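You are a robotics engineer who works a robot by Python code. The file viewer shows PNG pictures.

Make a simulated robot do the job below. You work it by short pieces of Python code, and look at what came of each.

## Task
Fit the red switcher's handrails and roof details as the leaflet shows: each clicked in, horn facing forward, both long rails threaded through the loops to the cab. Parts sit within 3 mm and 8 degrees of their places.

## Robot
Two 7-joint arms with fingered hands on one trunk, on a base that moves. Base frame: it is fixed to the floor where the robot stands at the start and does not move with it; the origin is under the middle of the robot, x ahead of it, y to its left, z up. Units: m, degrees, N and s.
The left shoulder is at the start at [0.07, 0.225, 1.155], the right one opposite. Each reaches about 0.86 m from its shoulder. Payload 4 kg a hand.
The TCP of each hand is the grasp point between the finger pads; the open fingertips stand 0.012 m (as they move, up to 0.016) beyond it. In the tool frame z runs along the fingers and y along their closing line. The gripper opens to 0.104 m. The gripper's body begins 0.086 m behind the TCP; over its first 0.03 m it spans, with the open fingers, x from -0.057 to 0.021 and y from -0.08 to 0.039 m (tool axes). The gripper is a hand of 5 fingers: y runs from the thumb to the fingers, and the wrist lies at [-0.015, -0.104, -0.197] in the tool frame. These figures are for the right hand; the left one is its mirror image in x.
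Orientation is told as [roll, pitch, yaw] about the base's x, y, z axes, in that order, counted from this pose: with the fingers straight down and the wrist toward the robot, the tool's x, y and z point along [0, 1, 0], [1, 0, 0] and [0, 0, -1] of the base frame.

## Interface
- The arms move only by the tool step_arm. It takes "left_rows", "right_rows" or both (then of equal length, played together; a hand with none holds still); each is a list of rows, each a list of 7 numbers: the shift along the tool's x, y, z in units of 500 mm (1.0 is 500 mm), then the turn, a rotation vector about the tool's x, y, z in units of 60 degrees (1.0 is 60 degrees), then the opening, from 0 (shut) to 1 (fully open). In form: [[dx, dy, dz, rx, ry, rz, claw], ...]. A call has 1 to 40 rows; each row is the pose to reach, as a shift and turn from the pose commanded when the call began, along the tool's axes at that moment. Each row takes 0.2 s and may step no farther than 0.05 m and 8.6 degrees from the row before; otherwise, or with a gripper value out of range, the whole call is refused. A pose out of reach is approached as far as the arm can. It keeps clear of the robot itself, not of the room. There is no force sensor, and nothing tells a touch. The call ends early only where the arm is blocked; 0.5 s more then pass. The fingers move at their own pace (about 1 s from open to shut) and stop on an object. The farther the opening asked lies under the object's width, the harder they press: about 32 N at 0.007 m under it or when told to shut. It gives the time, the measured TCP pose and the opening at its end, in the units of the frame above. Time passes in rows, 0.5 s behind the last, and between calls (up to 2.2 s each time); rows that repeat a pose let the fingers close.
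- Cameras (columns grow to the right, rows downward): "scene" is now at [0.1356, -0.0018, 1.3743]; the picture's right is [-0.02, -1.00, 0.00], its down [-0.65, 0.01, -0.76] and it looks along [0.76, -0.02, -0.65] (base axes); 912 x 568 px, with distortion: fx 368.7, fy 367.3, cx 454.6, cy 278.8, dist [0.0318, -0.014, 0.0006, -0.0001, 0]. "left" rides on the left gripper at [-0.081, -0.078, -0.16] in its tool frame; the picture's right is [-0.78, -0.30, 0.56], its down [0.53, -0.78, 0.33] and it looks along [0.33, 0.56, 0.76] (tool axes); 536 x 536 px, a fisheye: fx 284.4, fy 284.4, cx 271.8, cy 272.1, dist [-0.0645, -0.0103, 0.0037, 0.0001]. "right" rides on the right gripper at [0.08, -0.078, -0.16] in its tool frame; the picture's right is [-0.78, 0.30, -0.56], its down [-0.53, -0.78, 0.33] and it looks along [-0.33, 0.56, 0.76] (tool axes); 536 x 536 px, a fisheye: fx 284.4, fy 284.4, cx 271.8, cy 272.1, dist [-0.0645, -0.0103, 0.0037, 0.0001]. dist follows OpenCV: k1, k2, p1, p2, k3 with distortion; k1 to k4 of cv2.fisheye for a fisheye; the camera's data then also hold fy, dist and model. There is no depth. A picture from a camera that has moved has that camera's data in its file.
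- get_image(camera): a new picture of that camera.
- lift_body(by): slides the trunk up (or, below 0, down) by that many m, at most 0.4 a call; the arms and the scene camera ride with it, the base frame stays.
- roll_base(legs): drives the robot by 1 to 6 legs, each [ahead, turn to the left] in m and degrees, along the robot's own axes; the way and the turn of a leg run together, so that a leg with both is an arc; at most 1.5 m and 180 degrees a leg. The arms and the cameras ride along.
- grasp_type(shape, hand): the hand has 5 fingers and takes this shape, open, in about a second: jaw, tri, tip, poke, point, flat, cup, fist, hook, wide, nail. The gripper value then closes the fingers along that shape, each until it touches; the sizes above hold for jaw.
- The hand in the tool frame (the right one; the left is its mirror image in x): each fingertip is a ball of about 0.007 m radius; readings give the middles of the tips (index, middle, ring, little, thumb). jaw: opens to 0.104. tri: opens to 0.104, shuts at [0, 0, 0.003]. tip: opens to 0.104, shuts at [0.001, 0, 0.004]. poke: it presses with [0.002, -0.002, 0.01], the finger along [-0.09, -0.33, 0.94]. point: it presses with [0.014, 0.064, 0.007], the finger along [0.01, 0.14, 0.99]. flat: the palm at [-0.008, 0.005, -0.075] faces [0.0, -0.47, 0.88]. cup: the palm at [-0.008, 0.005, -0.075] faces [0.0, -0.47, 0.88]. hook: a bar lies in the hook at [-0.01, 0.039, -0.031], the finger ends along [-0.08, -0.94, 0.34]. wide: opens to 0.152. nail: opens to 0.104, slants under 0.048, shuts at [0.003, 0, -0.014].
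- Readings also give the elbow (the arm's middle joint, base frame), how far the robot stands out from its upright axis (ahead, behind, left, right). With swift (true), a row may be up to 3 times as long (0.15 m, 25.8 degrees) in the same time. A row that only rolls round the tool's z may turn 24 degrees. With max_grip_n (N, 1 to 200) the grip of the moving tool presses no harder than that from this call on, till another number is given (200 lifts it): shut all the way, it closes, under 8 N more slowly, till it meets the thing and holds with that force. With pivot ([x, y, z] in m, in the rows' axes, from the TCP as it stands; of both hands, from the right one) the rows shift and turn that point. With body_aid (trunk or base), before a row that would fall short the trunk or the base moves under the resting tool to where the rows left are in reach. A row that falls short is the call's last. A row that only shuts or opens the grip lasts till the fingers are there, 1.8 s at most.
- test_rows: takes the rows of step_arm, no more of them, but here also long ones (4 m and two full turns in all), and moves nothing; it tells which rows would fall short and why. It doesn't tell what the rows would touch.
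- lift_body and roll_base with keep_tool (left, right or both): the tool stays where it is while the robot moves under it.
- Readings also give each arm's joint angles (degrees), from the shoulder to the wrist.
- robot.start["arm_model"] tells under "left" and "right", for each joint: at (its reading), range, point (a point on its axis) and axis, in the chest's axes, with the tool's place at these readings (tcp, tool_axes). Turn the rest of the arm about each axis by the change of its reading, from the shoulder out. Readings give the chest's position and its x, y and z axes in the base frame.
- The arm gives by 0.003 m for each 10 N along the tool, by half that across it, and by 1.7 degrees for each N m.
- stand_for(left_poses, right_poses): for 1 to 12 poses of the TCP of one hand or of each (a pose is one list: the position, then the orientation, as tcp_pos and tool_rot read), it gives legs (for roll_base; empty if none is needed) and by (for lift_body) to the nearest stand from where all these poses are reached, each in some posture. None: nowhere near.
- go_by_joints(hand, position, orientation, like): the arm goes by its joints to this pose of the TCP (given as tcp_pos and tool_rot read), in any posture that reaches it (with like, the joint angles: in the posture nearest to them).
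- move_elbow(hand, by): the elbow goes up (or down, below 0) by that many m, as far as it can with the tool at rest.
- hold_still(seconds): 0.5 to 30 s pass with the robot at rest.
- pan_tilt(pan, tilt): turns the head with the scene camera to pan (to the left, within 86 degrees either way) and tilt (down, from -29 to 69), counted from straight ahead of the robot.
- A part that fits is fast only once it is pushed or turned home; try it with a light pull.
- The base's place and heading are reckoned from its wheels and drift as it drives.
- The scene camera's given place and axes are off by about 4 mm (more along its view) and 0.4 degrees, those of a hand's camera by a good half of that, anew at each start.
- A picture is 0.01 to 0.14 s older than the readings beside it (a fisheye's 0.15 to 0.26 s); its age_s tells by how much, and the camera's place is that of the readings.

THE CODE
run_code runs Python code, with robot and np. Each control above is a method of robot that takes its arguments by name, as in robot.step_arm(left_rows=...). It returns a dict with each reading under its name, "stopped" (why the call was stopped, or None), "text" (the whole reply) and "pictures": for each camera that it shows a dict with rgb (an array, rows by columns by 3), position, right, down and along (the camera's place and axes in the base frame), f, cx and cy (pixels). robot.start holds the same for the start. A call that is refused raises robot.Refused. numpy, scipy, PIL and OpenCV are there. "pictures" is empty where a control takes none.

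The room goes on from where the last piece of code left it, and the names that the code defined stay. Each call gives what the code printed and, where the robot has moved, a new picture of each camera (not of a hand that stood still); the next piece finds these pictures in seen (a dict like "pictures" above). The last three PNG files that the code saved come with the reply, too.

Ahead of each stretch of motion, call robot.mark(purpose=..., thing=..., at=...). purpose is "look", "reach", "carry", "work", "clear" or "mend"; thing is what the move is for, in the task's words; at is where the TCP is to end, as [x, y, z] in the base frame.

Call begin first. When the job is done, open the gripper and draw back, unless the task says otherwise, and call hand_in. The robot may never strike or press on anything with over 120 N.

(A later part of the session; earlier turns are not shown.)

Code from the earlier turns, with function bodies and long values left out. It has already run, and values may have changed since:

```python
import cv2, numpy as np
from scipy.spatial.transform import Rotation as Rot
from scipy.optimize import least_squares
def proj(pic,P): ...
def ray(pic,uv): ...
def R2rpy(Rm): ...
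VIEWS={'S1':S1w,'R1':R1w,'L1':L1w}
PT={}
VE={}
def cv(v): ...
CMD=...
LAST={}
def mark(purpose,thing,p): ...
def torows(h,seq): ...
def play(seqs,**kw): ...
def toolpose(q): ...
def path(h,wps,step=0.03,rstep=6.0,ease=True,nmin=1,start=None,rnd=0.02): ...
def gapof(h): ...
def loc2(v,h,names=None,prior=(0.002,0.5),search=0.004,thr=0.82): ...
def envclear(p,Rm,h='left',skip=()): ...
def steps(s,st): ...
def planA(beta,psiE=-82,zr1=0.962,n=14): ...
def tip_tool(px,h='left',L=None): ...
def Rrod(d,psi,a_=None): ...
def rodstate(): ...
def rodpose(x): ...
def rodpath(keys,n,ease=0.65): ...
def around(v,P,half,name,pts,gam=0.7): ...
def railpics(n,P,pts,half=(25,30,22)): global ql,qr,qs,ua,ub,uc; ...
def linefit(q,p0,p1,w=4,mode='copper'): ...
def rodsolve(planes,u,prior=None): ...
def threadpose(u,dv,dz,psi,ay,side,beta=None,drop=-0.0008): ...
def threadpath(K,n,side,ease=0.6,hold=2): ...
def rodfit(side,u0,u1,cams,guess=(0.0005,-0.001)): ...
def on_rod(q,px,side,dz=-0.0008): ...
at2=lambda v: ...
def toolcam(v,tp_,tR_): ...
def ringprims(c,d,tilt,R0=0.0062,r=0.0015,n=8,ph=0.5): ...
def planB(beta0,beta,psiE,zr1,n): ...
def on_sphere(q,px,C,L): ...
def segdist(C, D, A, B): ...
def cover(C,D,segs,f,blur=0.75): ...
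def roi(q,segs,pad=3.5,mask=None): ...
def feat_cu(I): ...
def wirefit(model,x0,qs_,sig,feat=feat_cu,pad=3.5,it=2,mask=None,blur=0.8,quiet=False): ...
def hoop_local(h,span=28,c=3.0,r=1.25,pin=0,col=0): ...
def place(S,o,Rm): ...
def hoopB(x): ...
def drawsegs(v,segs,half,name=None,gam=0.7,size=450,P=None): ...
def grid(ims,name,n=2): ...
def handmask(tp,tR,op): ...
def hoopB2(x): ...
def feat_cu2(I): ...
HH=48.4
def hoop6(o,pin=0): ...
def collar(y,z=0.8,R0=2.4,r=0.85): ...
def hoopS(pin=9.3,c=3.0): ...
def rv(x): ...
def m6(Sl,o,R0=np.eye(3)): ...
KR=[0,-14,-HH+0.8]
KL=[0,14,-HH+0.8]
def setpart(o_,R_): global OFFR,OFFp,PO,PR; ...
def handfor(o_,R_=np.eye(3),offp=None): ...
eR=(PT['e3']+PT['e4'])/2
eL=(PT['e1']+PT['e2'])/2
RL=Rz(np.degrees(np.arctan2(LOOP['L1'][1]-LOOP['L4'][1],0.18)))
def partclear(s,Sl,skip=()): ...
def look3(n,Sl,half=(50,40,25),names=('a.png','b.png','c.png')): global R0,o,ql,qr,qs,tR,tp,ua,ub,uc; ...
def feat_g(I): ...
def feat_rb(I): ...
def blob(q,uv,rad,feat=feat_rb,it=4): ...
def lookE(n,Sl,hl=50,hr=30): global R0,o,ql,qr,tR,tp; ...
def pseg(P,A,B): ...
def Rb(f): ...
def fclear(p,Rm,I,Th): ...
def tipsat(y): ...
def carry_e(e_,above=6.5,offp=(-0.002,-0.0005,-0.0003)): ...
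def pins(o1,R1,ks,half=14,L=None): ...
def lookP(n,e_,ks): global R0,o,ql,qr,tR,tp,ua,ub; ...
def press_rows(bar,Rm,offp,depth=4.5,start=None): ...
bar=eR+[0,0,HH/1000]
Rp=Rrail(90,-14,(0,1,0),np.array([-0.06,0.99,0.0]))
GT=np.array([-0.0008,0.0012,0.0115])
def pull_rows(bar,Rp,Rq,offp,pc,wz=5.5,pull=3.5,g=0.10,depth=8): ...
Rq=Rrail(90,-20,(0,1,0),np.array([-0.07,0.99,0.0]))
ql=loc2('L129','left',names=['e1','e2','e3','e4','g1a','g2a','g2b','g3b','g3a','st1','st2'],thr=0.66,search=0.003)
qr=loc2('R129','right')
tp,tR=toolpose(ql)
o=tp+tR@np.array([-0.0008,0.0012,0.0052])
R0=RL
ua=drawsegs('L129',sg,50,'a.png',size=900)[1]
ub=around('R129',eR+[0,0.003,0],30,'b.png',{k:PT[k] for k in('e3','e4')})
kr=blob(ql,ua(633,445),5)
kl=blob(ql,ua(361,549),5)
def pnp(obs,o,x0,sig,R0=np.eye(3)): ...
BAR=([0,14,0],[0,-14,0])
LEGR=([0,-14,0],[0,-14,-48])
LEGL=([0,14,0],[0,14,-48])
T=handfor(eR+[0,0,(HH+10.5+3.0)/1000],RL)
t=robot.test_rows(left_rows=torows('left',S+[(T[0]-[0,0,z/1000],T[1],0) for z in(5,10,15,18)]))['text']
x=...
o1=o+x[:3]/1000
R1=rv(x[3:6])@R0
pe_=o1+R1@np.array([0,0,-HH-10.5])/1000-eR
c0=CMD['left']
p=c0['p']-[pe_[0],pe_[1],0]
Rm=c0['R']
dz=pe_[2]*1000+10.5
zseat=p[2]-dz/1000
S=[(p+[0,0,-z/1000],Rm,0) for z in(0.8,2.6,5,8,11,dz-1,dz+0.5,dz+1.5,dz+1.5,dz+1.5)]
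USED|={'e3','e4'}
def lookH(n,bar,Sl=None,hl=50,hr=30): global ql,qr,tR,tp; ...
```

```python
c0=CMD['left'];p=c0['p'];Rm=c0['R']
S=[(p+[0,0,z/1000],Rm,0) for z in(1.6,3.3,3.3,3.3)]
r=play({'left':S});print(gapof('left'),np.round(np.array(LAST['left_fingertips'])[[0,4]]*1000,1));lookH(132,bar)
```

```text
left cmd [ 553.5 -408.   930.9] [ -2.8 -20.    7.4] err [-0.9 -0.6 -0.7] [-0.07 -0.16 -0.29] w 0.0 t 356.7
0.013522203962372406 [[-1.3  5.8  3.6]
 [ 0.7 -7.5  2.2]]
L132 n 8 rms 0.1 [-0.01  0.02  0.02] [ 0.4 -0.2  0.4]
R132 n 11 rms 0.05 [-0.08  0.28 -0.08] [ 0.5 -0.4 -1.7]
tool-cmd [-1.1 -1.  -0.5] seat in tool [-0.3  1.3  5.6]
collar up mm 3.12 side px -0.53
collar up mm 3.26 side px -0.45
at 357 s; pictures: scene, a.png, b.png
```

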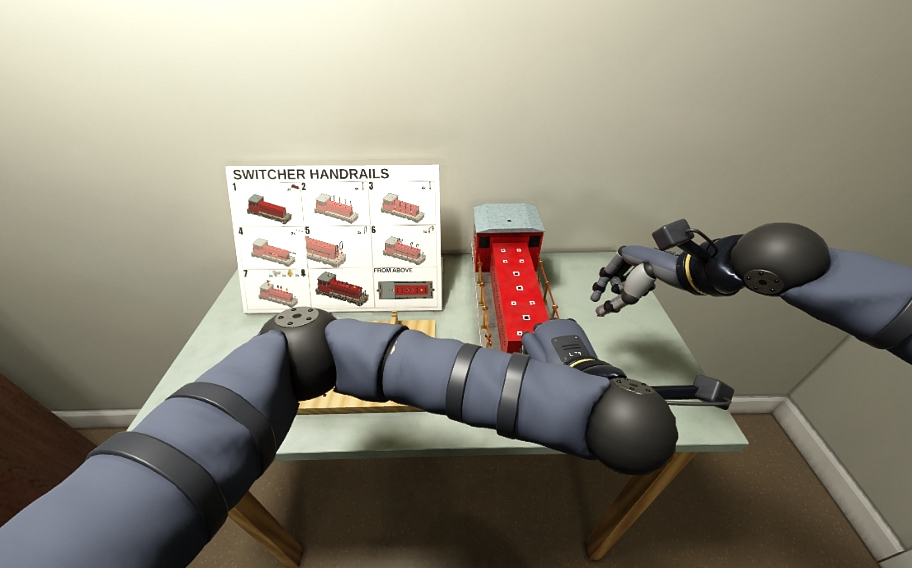

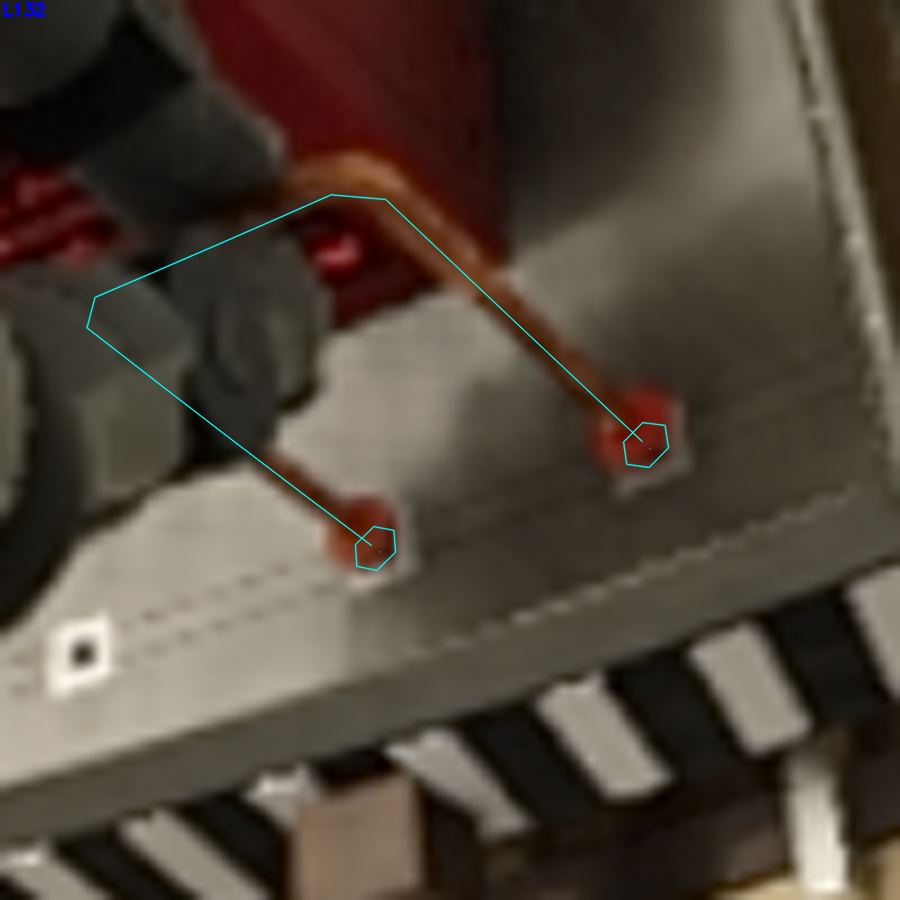

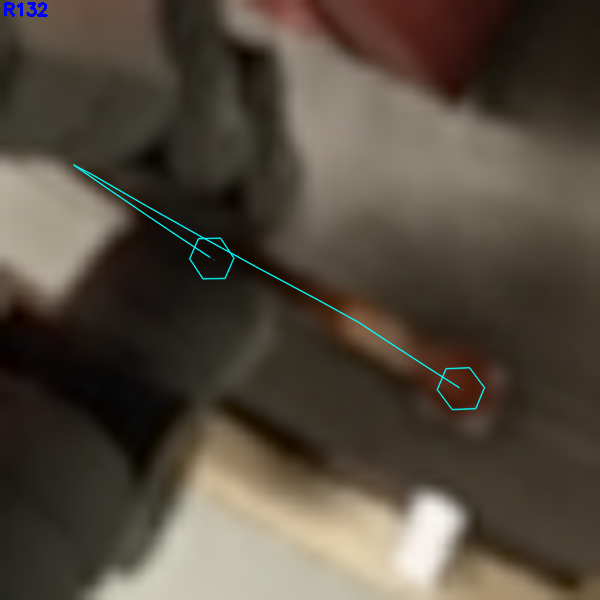

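```python
offE=np.array([-0.0014,-0.0006,0]);pc=bar-Rp@GT-offE;c0=CMD['left'];Rm=c0['R'];p=c0['p']+[0,0,-0.0016]
def press_rows(p,Rm,pc,Rp,depth,g=0.10):
    up=pc+[0,0,0.004];Rmid=Rm@Rot.from_rotvec(0.4*Rot.from_matrix(Rm.T@Rp).as_rotvec()).as_matrix()
    return [(p,Rm,g),(p,Rm,g),((p+up)/2+[-0.0005,0,0],Rmid,g),(up,Rp,g)],[(up,Rp,0),(up,Rp,0)]+[(pc+[0,0,z/1000],Rp,0) for z in(2,-0.5,-depth*0.6,-depth,-depth,-depth)]
S1,S2=press_rows(p,Rm,pc,Rp,5)
mark('work','first end rail',S2[-1][0]);r=play({'left':[(p,Rm,0)]+S1});r=play({'left':S2},max_grip_n=6);print(gapof('left'),np.round(np.array(LAST['left_fingertips'])[[0,4]]*1000,1))
lookH(133,bar)
```

```text
left cmd [ 553.1 -407.8  940.3] [ -0.9 -14.    3.5] err [ 0.9 -0.5 -1.1] [-0.04 -0.03  0.04] w 0.0096 t 359.0
left cmd [ 553.1 -407.8  931.3] [ -0.9 -14.    3.5] err [-0.8  0.1  4.2] [-0.31 -0.35  0.07] w 0.0001 t 361.1
0.005977457653551383 [[-1.6  0.1  2.9]
 [ 0.6 -5.4  3.7]]
L133 n 8 rms 0.13 [-0.13 -0.02  0.19] [ 0.8 -0.7 -0.3]
R133 n 11 rms 0.07 [ 0.09  0.13 -0.1 ] [ 1.1 -0.6 -1.7]
tool-cmd [-2.2 -1.3  5. ] seat in tool [-0.1  1.9 11.6]
collar up mm 1.28 side px -0.47
collar up mm 0.53 side px 0.15
at 361 s; pictures: scene, left, a.png, b.png
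```

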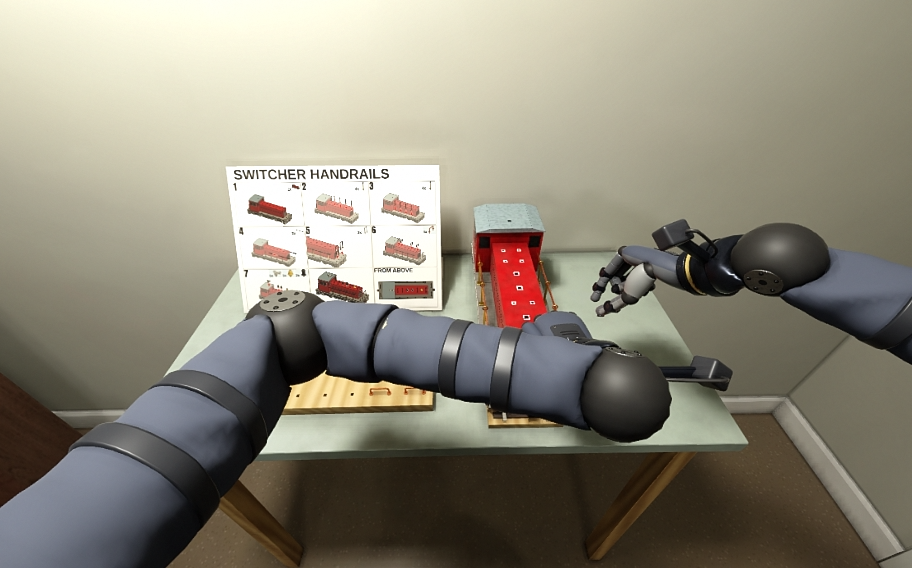

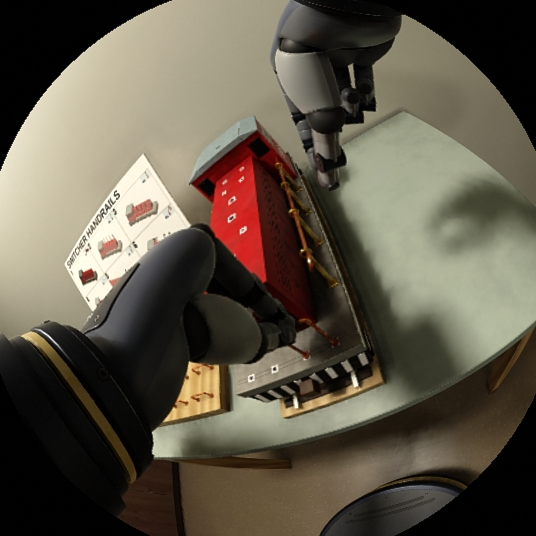

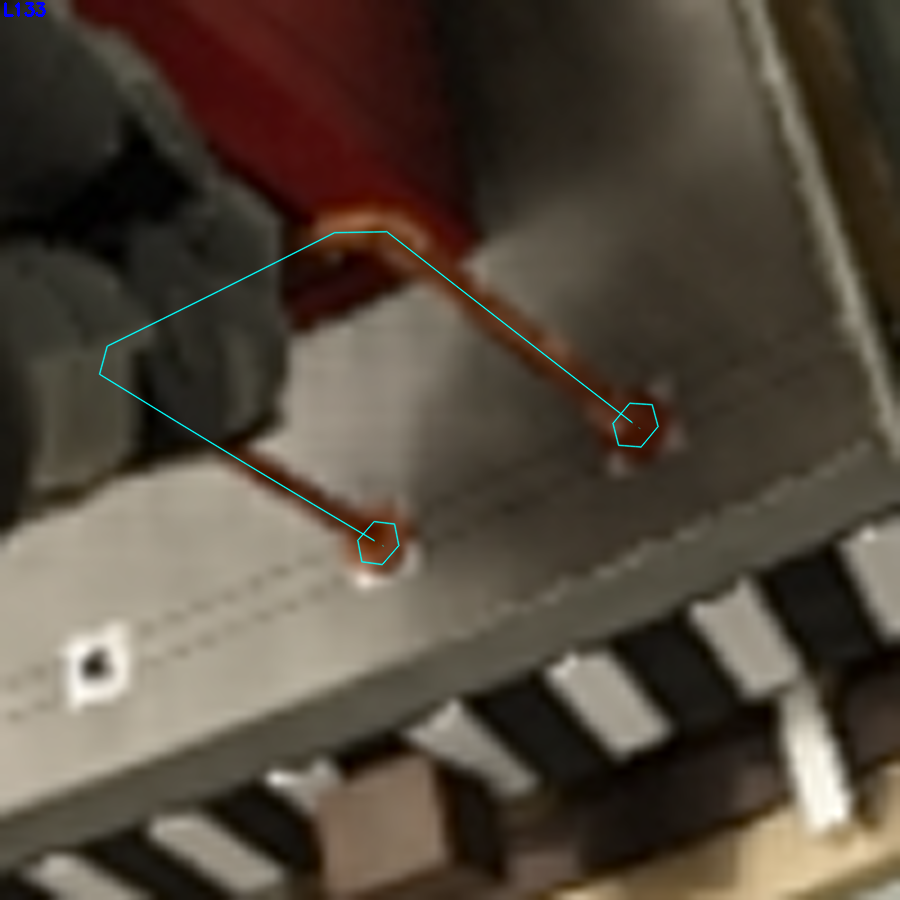

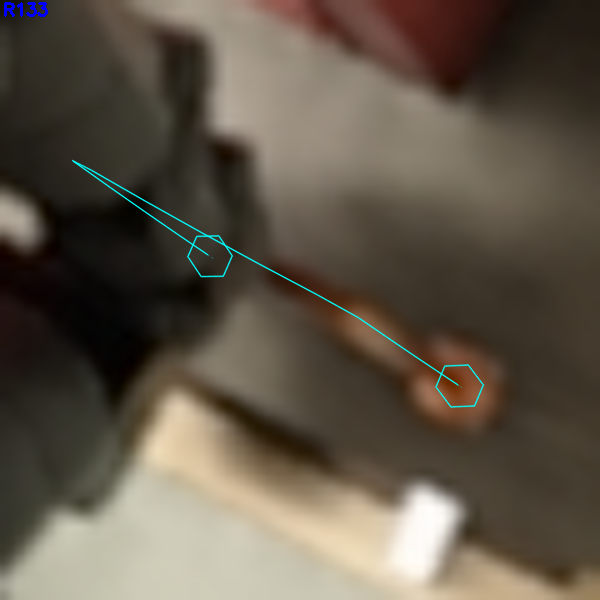

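```python
S,pp=pull_rows(bar,Rp,Rq,offE,pc,wz=6.0,depth=5);S=S[:5]+[S[4]]*2
r=play({'left':S},max_grip_n=3);print(gapof('left'),np.round(np.array(LAST['left_fingertips'])[[0,4]]*1000,1));lookH(134,bar)
```

```text
left cmd [ 553.5 -407.9  930.6] [ -1.5 -19.9   4.3] err [-0.2 -0.   1.1] [-0.06  0.25 -0.38] w 0.0108 t 363.2
0.024545060602899314 [[  0.   12.3   4. ]
 [  0.5 -12.2   2.6]]
L134 n 6 rms 0.1 [-0.14 -0.04  0.02] [-0.3 -2.   0.5]
R134 n 11 rms 0.05 [-0.08  0.17 -0.16] [-0.2 -0.1 -1.2]
tool-cmd [-1.8 -1.7  0.4] seat in tool [0.3 1.9 6.5]
collar up mm 1.22 side px -0.36
collar up mm 0.26 side px -0.08
at 363 s; pictures: scene, left, a.png, b.png
```

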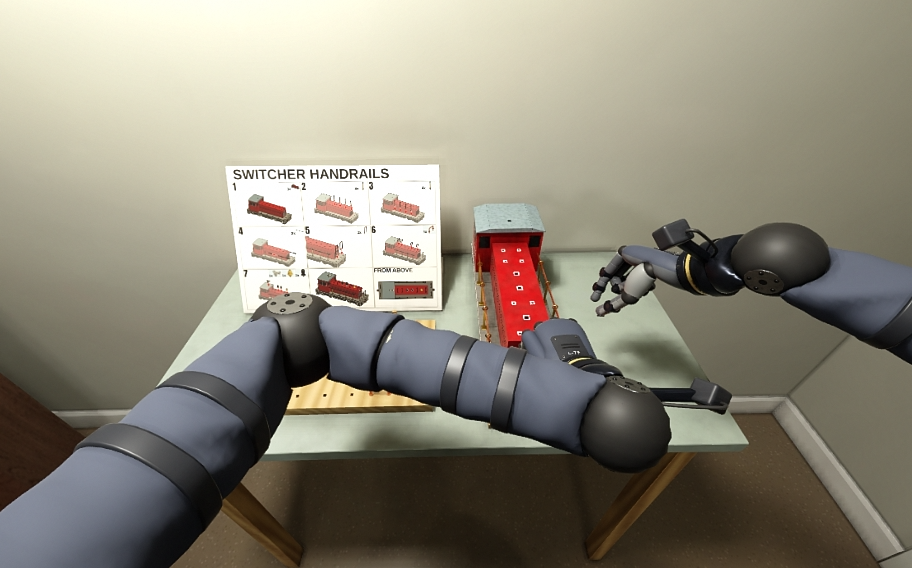

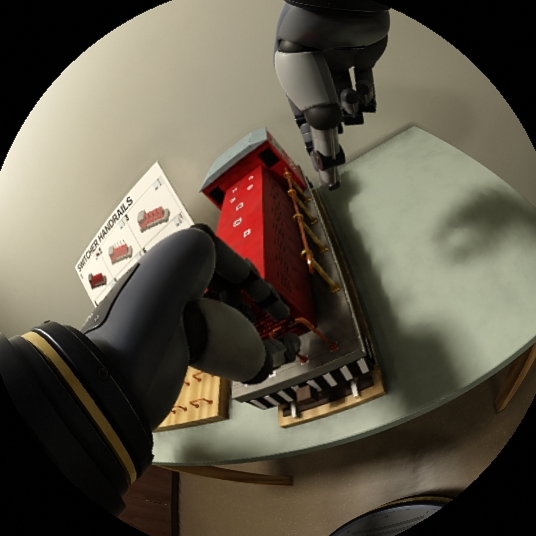

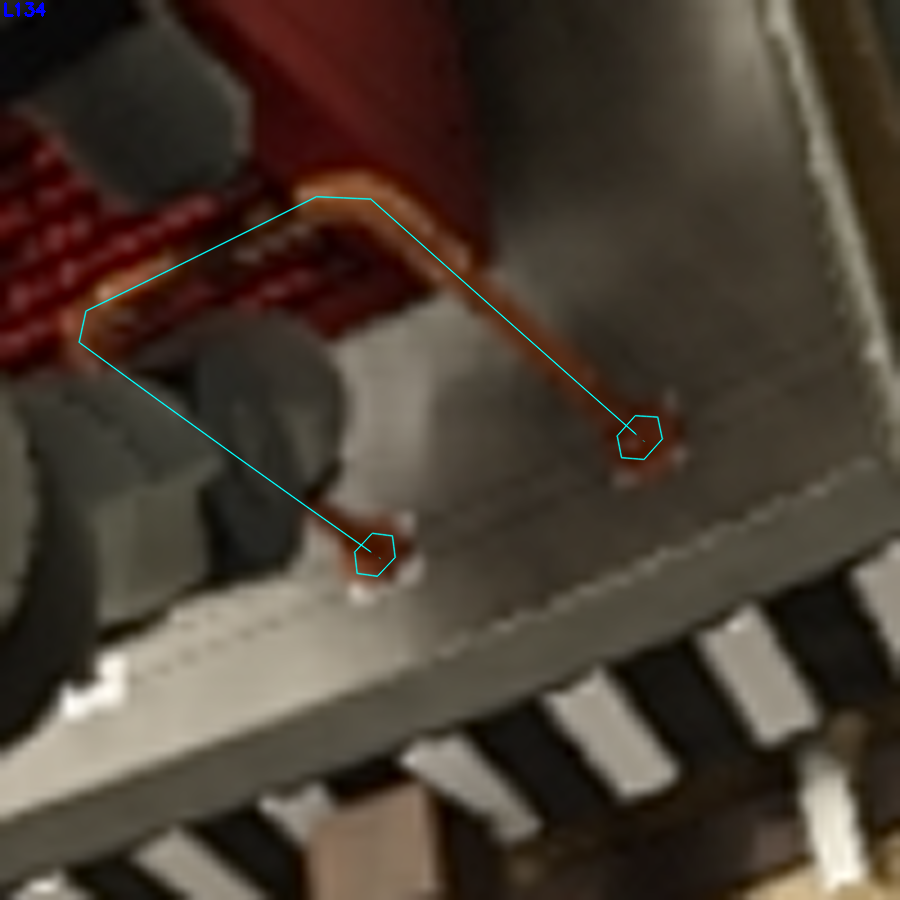

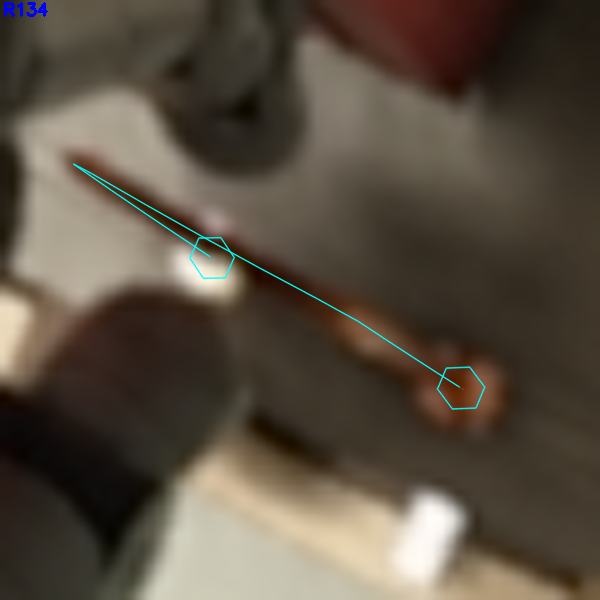

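```python
c0=CMD['left'];p=c0['p']+[0,0,-0.0005];Rm=c0['R']
S=[(p,Rm,0),(p,Rm,0),(p,Rm,0)]+[(p+[0,0,z/1000],Rm,0) for z in(0.9,1.8,1.8,1.8)]
r=play({'left':S},max_grip_n=3);print(gapof('left'),np.round(np.array(LAST['left_fingertips'])[[0,4]]*1000,1));lookH(135,bar)
```

```text
left cmd [ 553.5 -407.9  931.9] [ -1.5 -19.9   4.3] err [-0.1 -0.3 -1.3] [-0.06  0.25 -0.38] w 0.0009 t 365.4
0.013996428115772966 [[-2.2  5.6  4.4]
 [-0.9 -8.3  3.4]]
L135 n 8 rms 0.1 [-0.04 -0.05  0.13] [ 1.1 -0.2 -0.4]
R135 n 11 rms 0.05 [-0.09  0.18 -0.2 ] [-0.   0.1 -1.3]
tool-cmd [-1.2 -1.3 -0.5] seat in tool [-0.1  1.1  6.7]
collar up mm 2.09 side px -0.73
collar up mm 1.61 side px -0.09
at 365 s; pictures: scene, left, a.png, b.png
```

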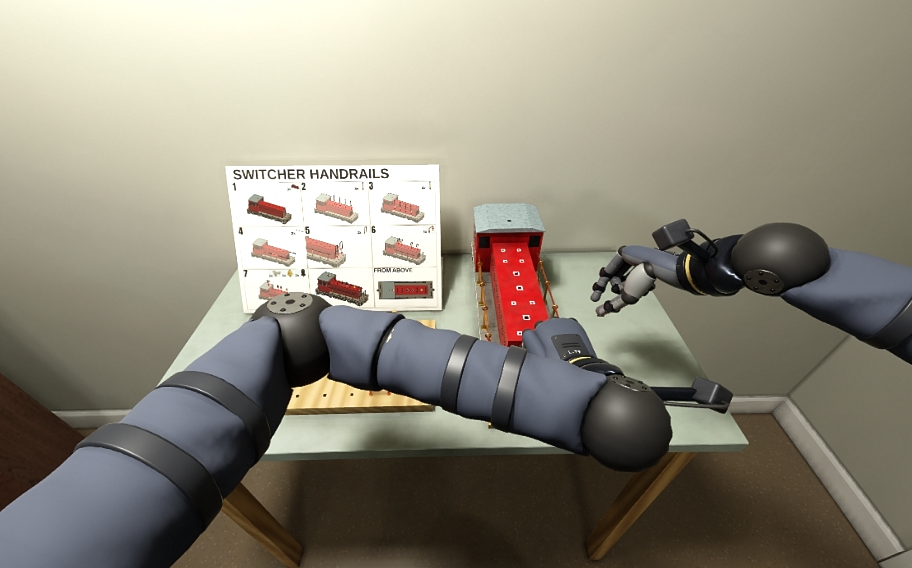

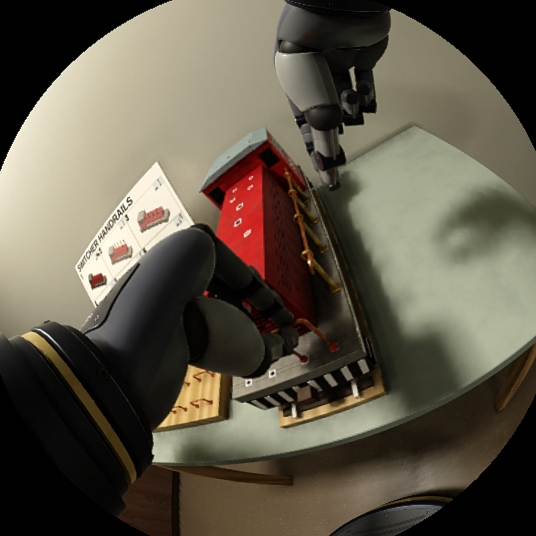

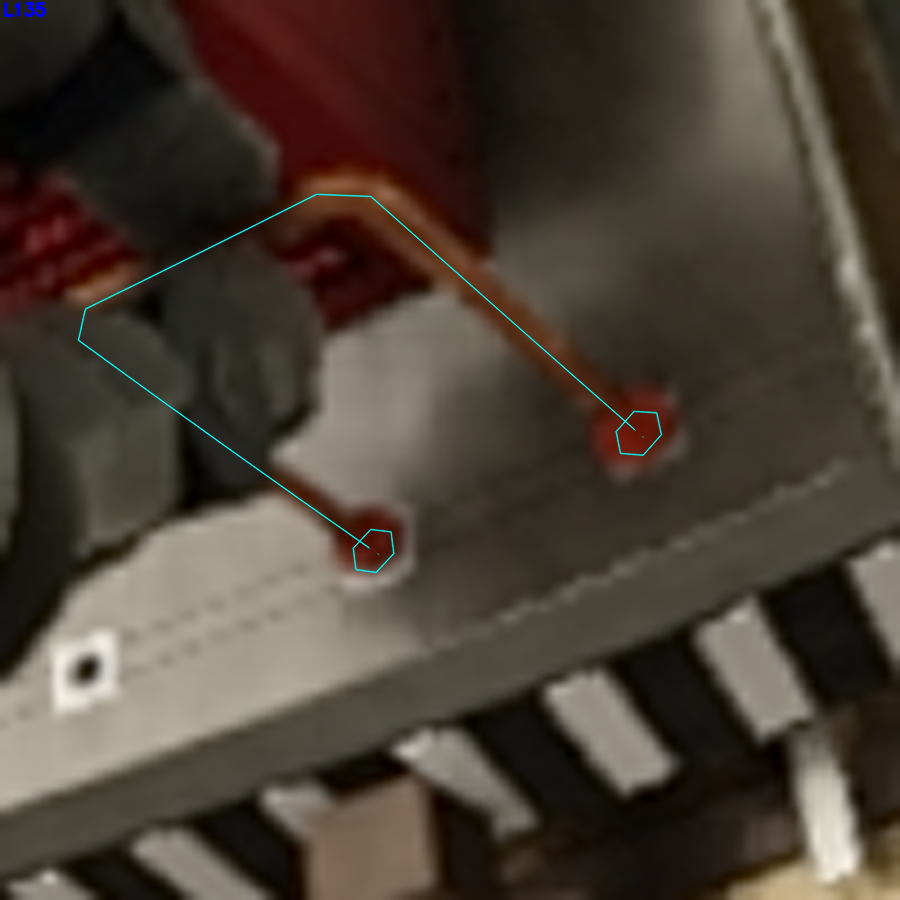

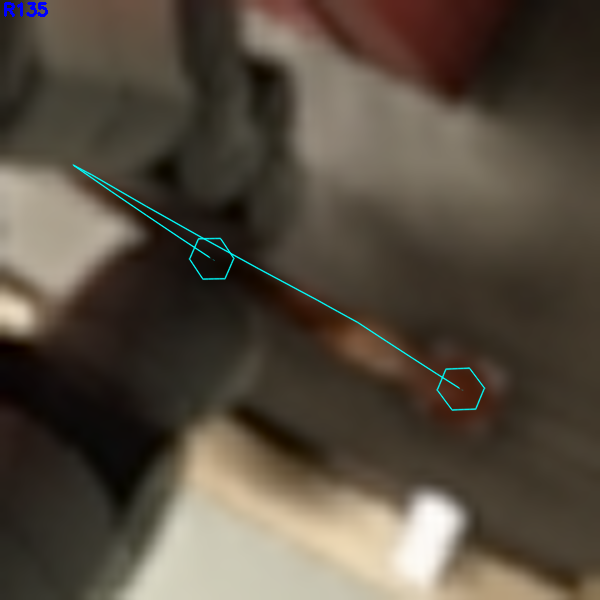

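```python
for v,q in VIEWS.items():
    if 'cmd' in q and v in VE:
        n=int(''.join(ch for ch in v if ch.isdigit()))
        if n<=71:
            p_=q['cmd']['p']
            if p_[1]<-0.3 and p_[2]<0.945:
                t_,R_=toolpose(cv(v));print(v,(p_*1000).round(1),np.round(R2rpy(q['cmd']['R'])),float(q['cmd']['g']),'t-c',((t_-p_)*1000).round(1),'tool z',round(t_[2]*1000,1))
```

```text
R13 [ 610.9 -440.2  937.3] [10. -4. -6.] 0.0 t-c [ 0.3  0.1 -0.3] tool z 936.9
R14 [ 611.2 -440.   931.1] [10. -4. -6.] 0.0 t-c [-0.4  0.7 -0.8] tool z 930.3
R15 [ 611.7 -440.   928.1] [10. -4. -6.] 0.0 t-c [-0.2  0.5  0.5] tool z 928.6
R16 [ 612.2 -440.   925.9] [10. -4. -6.] 0.0 t-c [-0.5  0.6  2. ] tool z 927.9
R17 [ 612.2 -440.   933.2] [10. -4. -6.] 0.0 t-c [-0.2  0.5 -3. ] tool z 930.2
R22 [ 672.  -440.9  935.3] [10. -3. -6.] 0.0 t-c [-0.8  0.6  0.5] tool z 935.8
R23 [ 672.  -440.9  935.3] [10. -3. -6.] 0.0 t-c [-0.5  0.5 -1.1] tool z 934.2
R24 [ 672.9 -440.3  933.1] [10. -3. -6.] 0.0 t-c [-0.3  0.4 -3.1] tool z 930.0
R27 [ 731.4 -440.   944.3] [10. -3. -6.] 0.0 t-c [-0.4  0.5 -0.2] tool z 944.1
R28 [ 729.2 -441.   933.7] [10. -3. -6.] 0.0 t-c [ 0.2  0.7 -0.8] tool z 932.9
R29 [ 731.3 -440.5  932.7] [10. -3. -6.] 0.0 t-c [-0.8  0.9 -2.9] tool z 929.8
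R32 [ 788.8 -440.7  943.8] [24. -3. -7.] 0.0 t-c [-0.2 -0.2 -0.7] tool z 943.0
R33 [ 792.8 -442.6  933.8] [24. -3. -7.] 0.0 t-c [ 0.1  0.4 -0.8] tool z 932.9
R34 [ 792.9 -441.4  931.7] [24. -3. -3.] 0.0 t-c [-0.5  0.8 -2.7] tool z 929.0
L38 [ 611.7 -316.9  944.3] [-10.  -3.   6.] 0.0 t-c [0.  0.5 2.6] tool z 946.9
L39 [ 612.4 -315.6  931.5] [-10.  -3.   2.] 0.0 t-c [ 0.  -0.4  2.7] tool z 934.3
L40 [ 612.9 -316.4  929.3] [-10.  -3.   3.] 0.0 t-c [-0.5  0.9 -1.2] tool z 928.1
L41 [ 612.9 -316.4  930.8] [-10.  -3.   3.] 0.0 t-c [-0.3  0.2 -1.8] tool z 928.9
L46 [ 671.4 -318.3  934.5] [-10.  -3.   5.] 0.0 t-c [-0.3  0.3  3. ] tool z 937.5
L47 [ 674.4 -317.8  932. ] [-10.  -3.   5.] 0.0 t-c [-0.6  0.5 -0.5] tool z 931.5
L48 [ 674.9 -317.8  933.7] [-10.  -3.   5.] 0.0 t-c [-1.   0.3 -1. ] tool z 932.7
L52 [ 735.8 -317.1  932.6] [-10.  -2.   7.] 0.0 t-c [-0.5 -0.3  2. ] tool z 934.6
L53 [ 735.8 -317.1  933.1] [-10.  -2.   7.] 0.0 t-c [-0.8  0.2 -0.6] tool z 932.5
L56 [ 789.4 -316.5  944.7] [-24.  -3.   5.] 0.0 t-c [-1.   1.2  0.8] tool z 945.5
L57 [ 793.8 -317.1  933.2] [-24.  -3.   5.] 0.0 t-c [-0.6  0.7  3.3] tool z 936.5
L58 [ 792.6 -316.6  937.7] [-24.  -3.   5.] 0.0 t-c [-0.3  1.   0.2] tool z 937.9
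L59 [ 792.6 -316.6  937.7] [-24.  -3.   5.] 0.0 t-c [-0.3  1.   0.2] tool z 937.9
L60 [ 793.6 -328.6  936.3] [-16. -14.   6.] 0.12 t-c [-1.3  1.1  0.4] tool z 936.6
L61 [ 794.3 -336.1  937.6] [-16. -14.   6.] 0.0 t-c [-0.9  1.2  0.6] tool z 938.2
L62 [ 794.3 -336.1  937.6] [-16. -14.   6.] 0.0 t-c [-0.9  1.2  0.6] tool z 938.2
L65 [ 799.  -315.3  941.4] [-33.   4.   2.] 0.0 t-c [-0.2  1.9  0.9] tool z 942.3
L66 [ 798.2 -316.4  937.2] [-33.   4.   2.] 0.0 t-c [-0.7  1.1  2.1] tool z 939.4
L67 [ 798.3 -316.2  933.4] [-33.   4.   2.] 0.0 t-c [-0.3  1.2  0.5] tool z 933.9
L67b [ 798.3 -316.2  933.4] [-33.   4.   2.] 0.0 t-c [-0.3  1.2  0.5] tool z 933.9
L68 [ 794.6 -334.5  932.8] [-20. -10.   4.] 0.12 t-c [-0.9  1.   0.8] tool z 933.6
L69 [ 794.9 -335.9  932.6] [-20. -10.   4.] 0.0 t-c [-0.6  0.8  0.2] tool z 932.8
L70 [ 793.  -318.   931.1] [-32.   2.   3.] 0.0 t-c [-0.9  1.4  0.9] tool z 932.0
L71 [ 793.6 -317.5  933.2] [-32.   2.   3.] 0.0 t-c [-0.7  1.2 -1. ] tool z 932.3
at 365 s; pictures: none, as the robot has not moved
```

```python
USED-={'e3','e4'}
o1=bar+[-0.001,0.0002,0.0011];R1=rv([0,-1.0,-1.2]);setpart(o1,R1)
T=handfor(eL+[0,0,(HH+10.5+7)/1000],RL,np.array([-0.0014,-0.0008,0.0002]));c0=CMD['left'];print(T[0]*1000,R2rpy(T[1]))
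S=path('left',[(c0['p']+[0,0,0.013],None,0),(c0['p']+[-0.001,0.012,0.023],None,0),(T[0]+[-0.001,-0.012,0.007],T[1],0),T],step=0.012)+[T]*2
print(steps(S,(c0['p'],c0['R'])),min(min(envclear(s[0],s[1]).values()) for s in S))
t=robot.test_rows(left_rows=torows('left',S))['text'];print(t[:60])
if t.startswith('every'):
    mark('mend','first end rail',T[0]);r=play({'left':S},max_grip_n=4);print(gapof('left'),np.round(np.array(LAST['left_fingertips'])[[0,4]]*1000,1))
    ql=loc2('L136','left',names=['e1','e2','e3','e4','g1a','g2a','g2b','g3b','g3a','st1','st2'],thr=0.66,search=0.003);qr=loc2('R136','right');tp,tR=toolpose(ql);print('tool-cmd',((tp-CMD['left']['p'])*1000).round(1))
    o=tp+tR@PO;R0=tR@PR;sg=place(hoopS(),o,R0);pins(o,R0,('e1','e2'))
    ua=drawsegs('L136',sg,50,'a.png',size=900)[1];ub=around('R136',eL+[0,0,0.02],36,'b.png',{k:PT[k] for k in('e1','e2')})
```

```text
[ 554.9707 -346.5954  947.6955] [ -1.3786 -18.951    5.321 ]
[(5, np.float64(0.0)), (8, np.float64(0.0)), (10, np.float64(0.0)), (11, np.float64(0.2)), (12, np.float64(0.5)), (11, np.float64(0.5)), (10, np.float64(0.3)), (8, np.float64(0.0)), (5, np.float64(0.0)), (0, np.float64(0.0)), (0, np.float64(0.0))] 7
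every row is in reach
left fingertips at the last pose, as n
left cmd [ 555.  -346.6  947.7] [ -1.4 -19.    5.3] err [-1.1 -2.7  0.5] [-0.09 -0.26 -0.26] w 0.0 t 367.7
0.01376553667678816 [[-1.5  5.4  4.6]
 [-0.9 -8.3  3.4]]
L136 n 11 rms 0.05 [0.02 0.13 0.09] [0.5 0.3 0.2]
R136 n 13 rms 0.06 [-0.06  0.15 -0.11] [ 0.1  0.2 -1.8]
tool-cmd [-1.1 -1.2  0.3]
e1 [ 0.77 -0.62  7.02] e2 [ 0.79 -0.62  7.11] rot [-0.19 -0.41 -0.09]
at 368 s; pictures: scene, left, a.png, b.png
```

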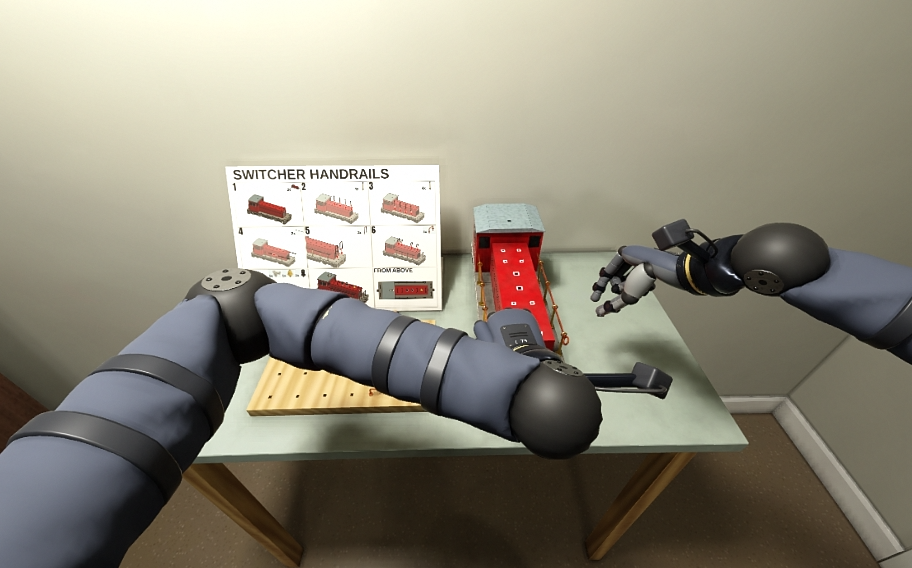

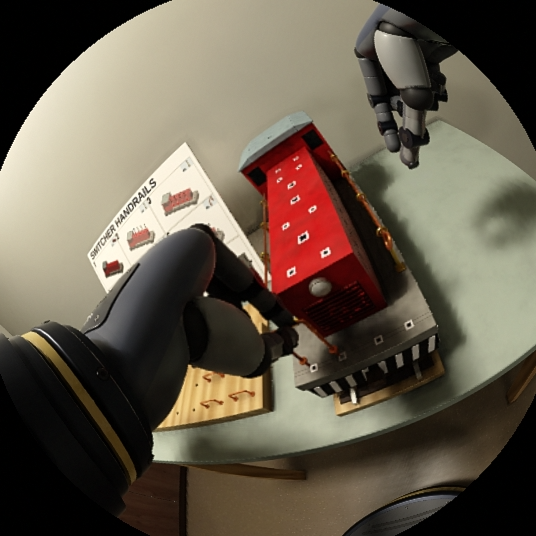

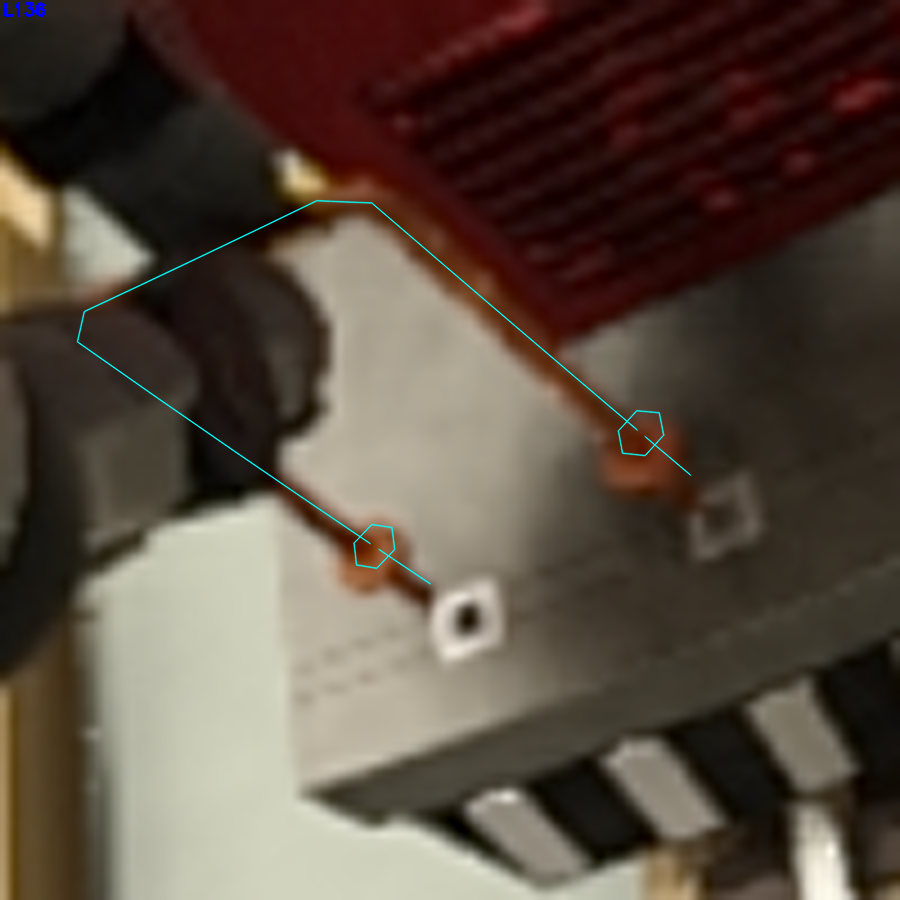

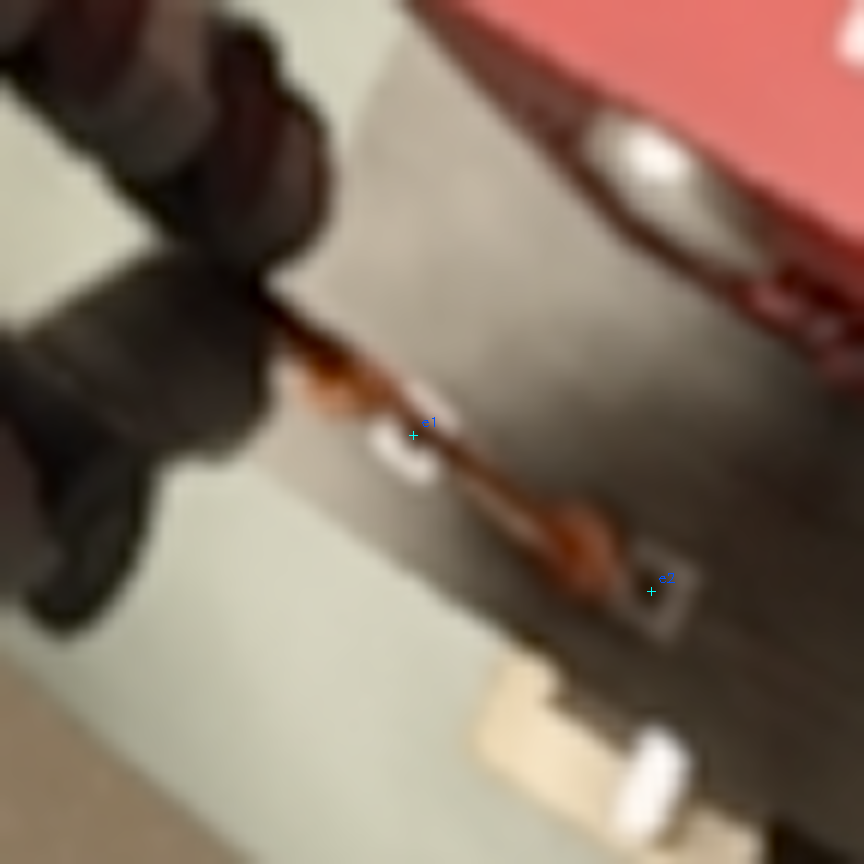

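```python
kr=blob(ql,ua(641,457),5);kl=blob(ql,ua(373,557),5)
x=pnp([(ql,BAR,ua(290,220),0.7),(ql,LEGR,ua(450,272),0.4),(ql,LEGR,ua(560,378),0.4),(ql,LEGL,ua(300,502),0.4),(ql,KR,kr,0.2),(ql,KL,kl,0.2),(qr,KR,ub(580,552),0.4),(qr,KL,ub(338,378),0.5),(qr,BAR,ub(285,318),0.5)],o,np.zeros(6),np.array([1.2,1.2,1.2,2,2,3]),R0)
o1=o+x[:3]/1000;R1=rv(x[3:6])@R0;pins(o1,R1,('e1','e2'));print(tR.T@(o1-tp)*1000)
setpart(o1,R1);T=handfor(eL+[0,0,(HH+10.5+3.0)/1000],RL);c0=CMD['left'];print((T[0]-c0['p'])*1000,R2rpy(T[1]))
S=[(c0['p']+(T[0]-c0['p'])*[0.7,0.7,0.3],T[1],0),(c0['p']+(T[0]-c0['p'])*[1,1,0.75],T[1],0),T,T,T]
r=play({'left':S});print(gapof('left'));lookP(137,eL,('e1','e2'))
```

```text
pnp [-0.09 -0.78 -0.52  1.47  1.64 -2.07] sd [0.36 0.36 0.46 0.48 0.47 0.51] res [-0.5 -0.1  0.2 -0.  -0.2 -0.3  0.8  0.  -1.3  0.  -1.  -0.6  0.2]
e1 [-0.47  0.11  6.88] e2 [-1.47  0.14  6.27] rot [ 1.27  1.23 -2.17]
[-0.6049  0.2086  5.7408]
[-0.4058  1.2458 -3.6023] [ -2.8602 -20.0391   7.8622]
left cmd [ 554.6 -345.3  944.1] [ -2.9 -20.    7.9] err [-0.1 -0.2 -0.5] [ 0.14  0.06 -0.21] w 0.0 t 368.8
0.01376553667678816
L137 n 9 rms 0.08 [-0.07  0.13  0.15] [0.3 0.5 0.3]
R137 n 13 rms 0.06 [-0.03  0.13 -0.12] [-0.1  0.1 -1.7]
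tool-cmd [-1.2 -0.2 -0. ]
e1 [-0.43  1.41  2.77] e2 [-0.45  1.41  2.61] rot [ 0.33  0.31 -0.15]
at 369 s; pictures: scene, left, a.png, b.png
```

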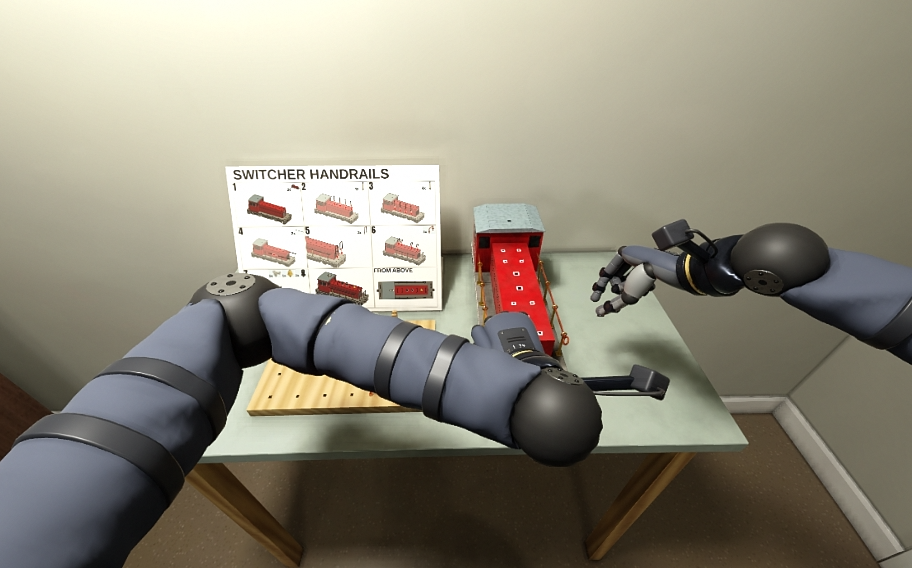

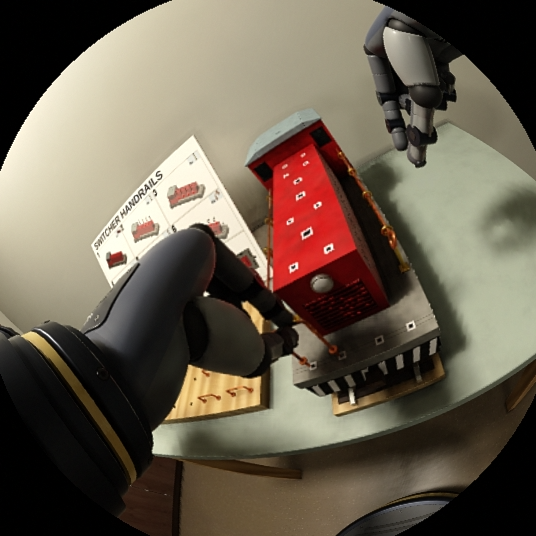

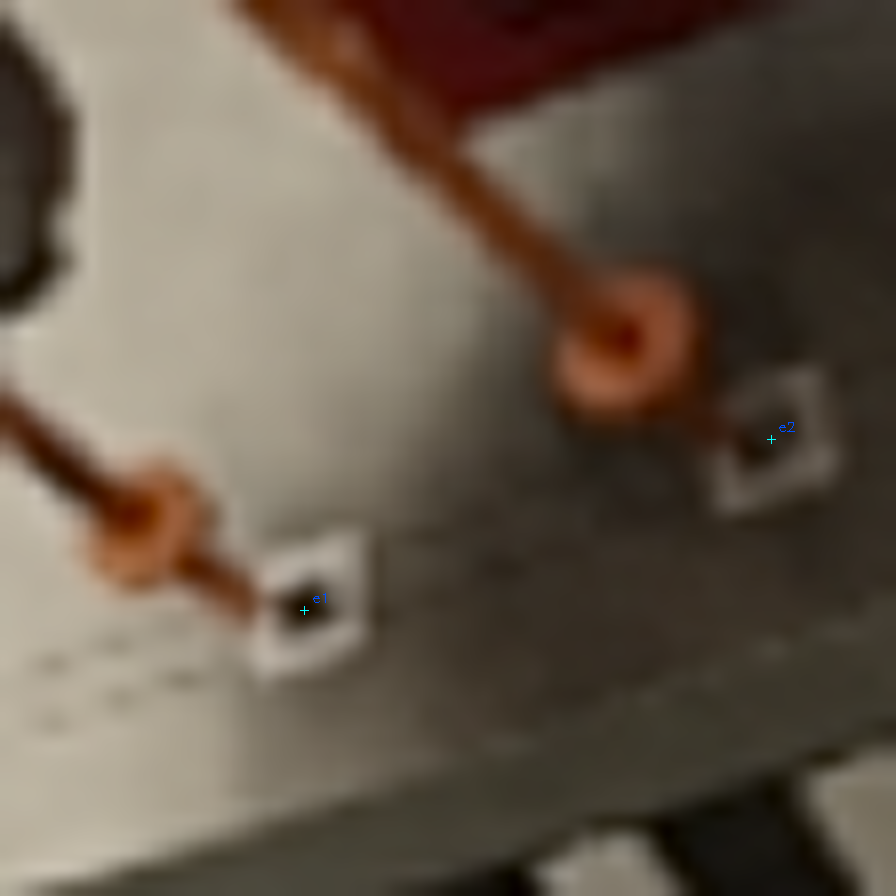

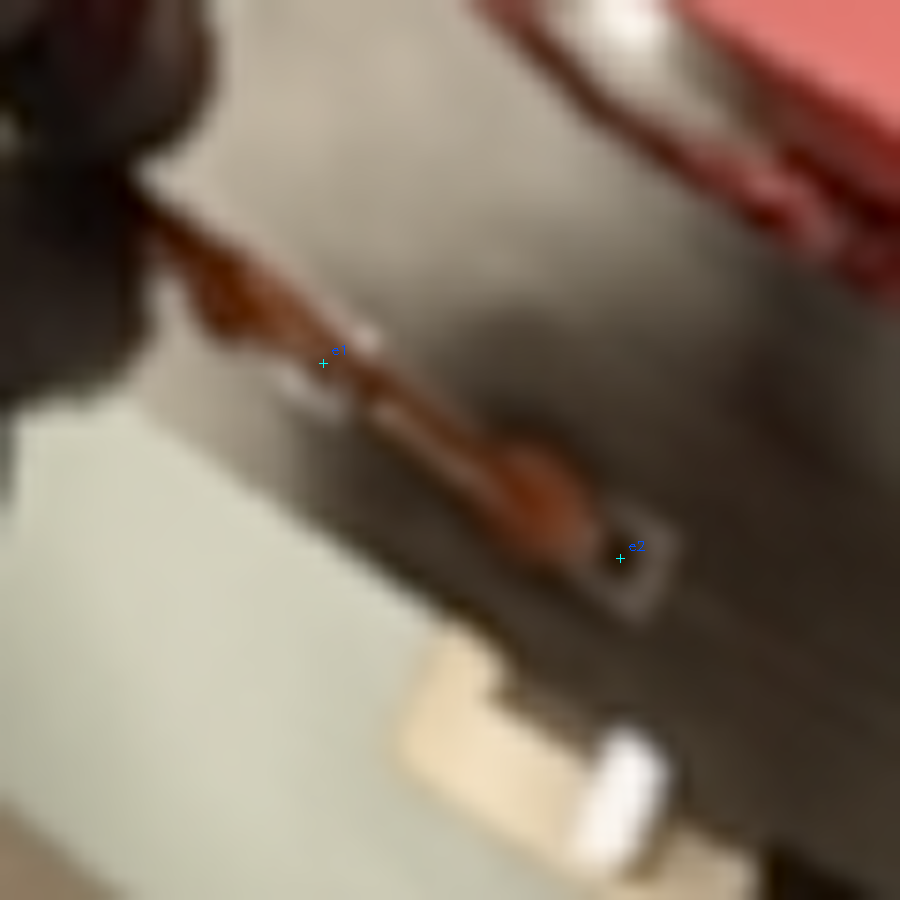

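```python
x=pnp([(ql,KR,blob(ql,ua(625,343),5),0.2),(ql,KL,blob(ql,ua(145,527),5),0.2),(qr,KR,ub(537,503),0.4),(qr,KL,ub(232,302),0.5)],o,np.zeros(6),np.array([0.8,0.8,0.8,0.5,0.5,1]),R0)
o1=o+x[:3]/1000;R1=rv(x[3:6])@R0;pins(o1,R1,('e1','e2'));setpart(o1,R1)
pe_=o1+R1@np.array([0,0,-HH-10.5])/1000-eL
c0=CMD['left'];p=c0['p']-[pe_[0],pe_[1],0];Rm=c0['R'];dz=pe_[2]*1000+10.5;print(pe_*1000)
S=[(p+[0,0,-z/1000],Rm,0) for z in(0.2,1.0,2.8,5.5,8.5,dz-1.5,dz,dz,dz)]
mark('work','first end rail',S[-1][0]);r=play({'left':S});print(gapof('left'),np.round(np.array(LAST['left_fingertips'])[[0,4]]*1000,1))
USED|={'e1','e2'};bar=eL+[0,0,HH/1000]
def lookH(n,bar,Sl=None,hl=50,hr=36,Ks=None):
    global ql,qr,tp,tR
    ql=loc2('L%d'%n,'left',thr=0.7,search=0.004);qr=loc2('R%d'%n,'right');tp,tR=toolpose(ql);print('tool-cmd',((tp-CMD['left']['p'])*1000).round(1),'seat in tool',(tR.T@(bar-tp)*1000).round(1))
    sg=place(Sl or hoopS(0.1),bar,RL);drawsegs('L%d'%n,sg,hl,'a.png',size=900);drawsegs('R%d'%n,sg,hr,'b.png',size=600)
    for K in Ks or (KL,KR):
        P=bar+np.array(K)/1000;uv=blob(ql,proj(ql,P)[0],5,it=8);up=(proj(ql,P+[0,0,0.001])[0]-proj(ql,P)[0]);dd=uv-proj(ql,P)[0];print('collar up mm',round(dd@up/(up@up),2),'side px',round((dd[0]*up[1]-dd[1]*up[0])/np.linalg.norm(up),2))
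lookH(138,bar)
```

```text
pnp [-0.06 -0.06 -0.17  0.16  0.02 -0.06] sd [0.43 0.38 0.45 0.41 0.45 0.49] res [-0.1 -0.2  0.6  0.1 -1.   0.1 -0.4 -0.5]
e1 [-0.49  1.52  2.64] e2 [-0.54  1.52  2.4 ] rot [ 0.49  0.33 -0.22]
[-0.5141  1.5161  2.5212]
left cmd [ 555.1 -346.9  931.1] [ -2.9 -20.    7.9] err [-0.4  0.1  0.7] [ 0.13  0.16 -0.31] w 0.0 t 370.7
0.01376553667678816 [[-1.5  5.4  4.6]
 [-0.9 -8.3  3.4]]
L138 n 13 rms 0.06 [-0.06  0.1   0.19] [0.8 0.2 1.7]
R138 n 13 rms 0.04 [-0.04  0.17 -0.13] [-0.1  0.1 -1.6]
tool-cmd [-1.1 -0.8  0.1] seat in tool [ 0.5 -0.2  5.9]
collar up mm 1.72 side px -0.17
collar up mm 2.03 side px -0.2
at 371 s; pictures: scene, left, a.png, b.png
```

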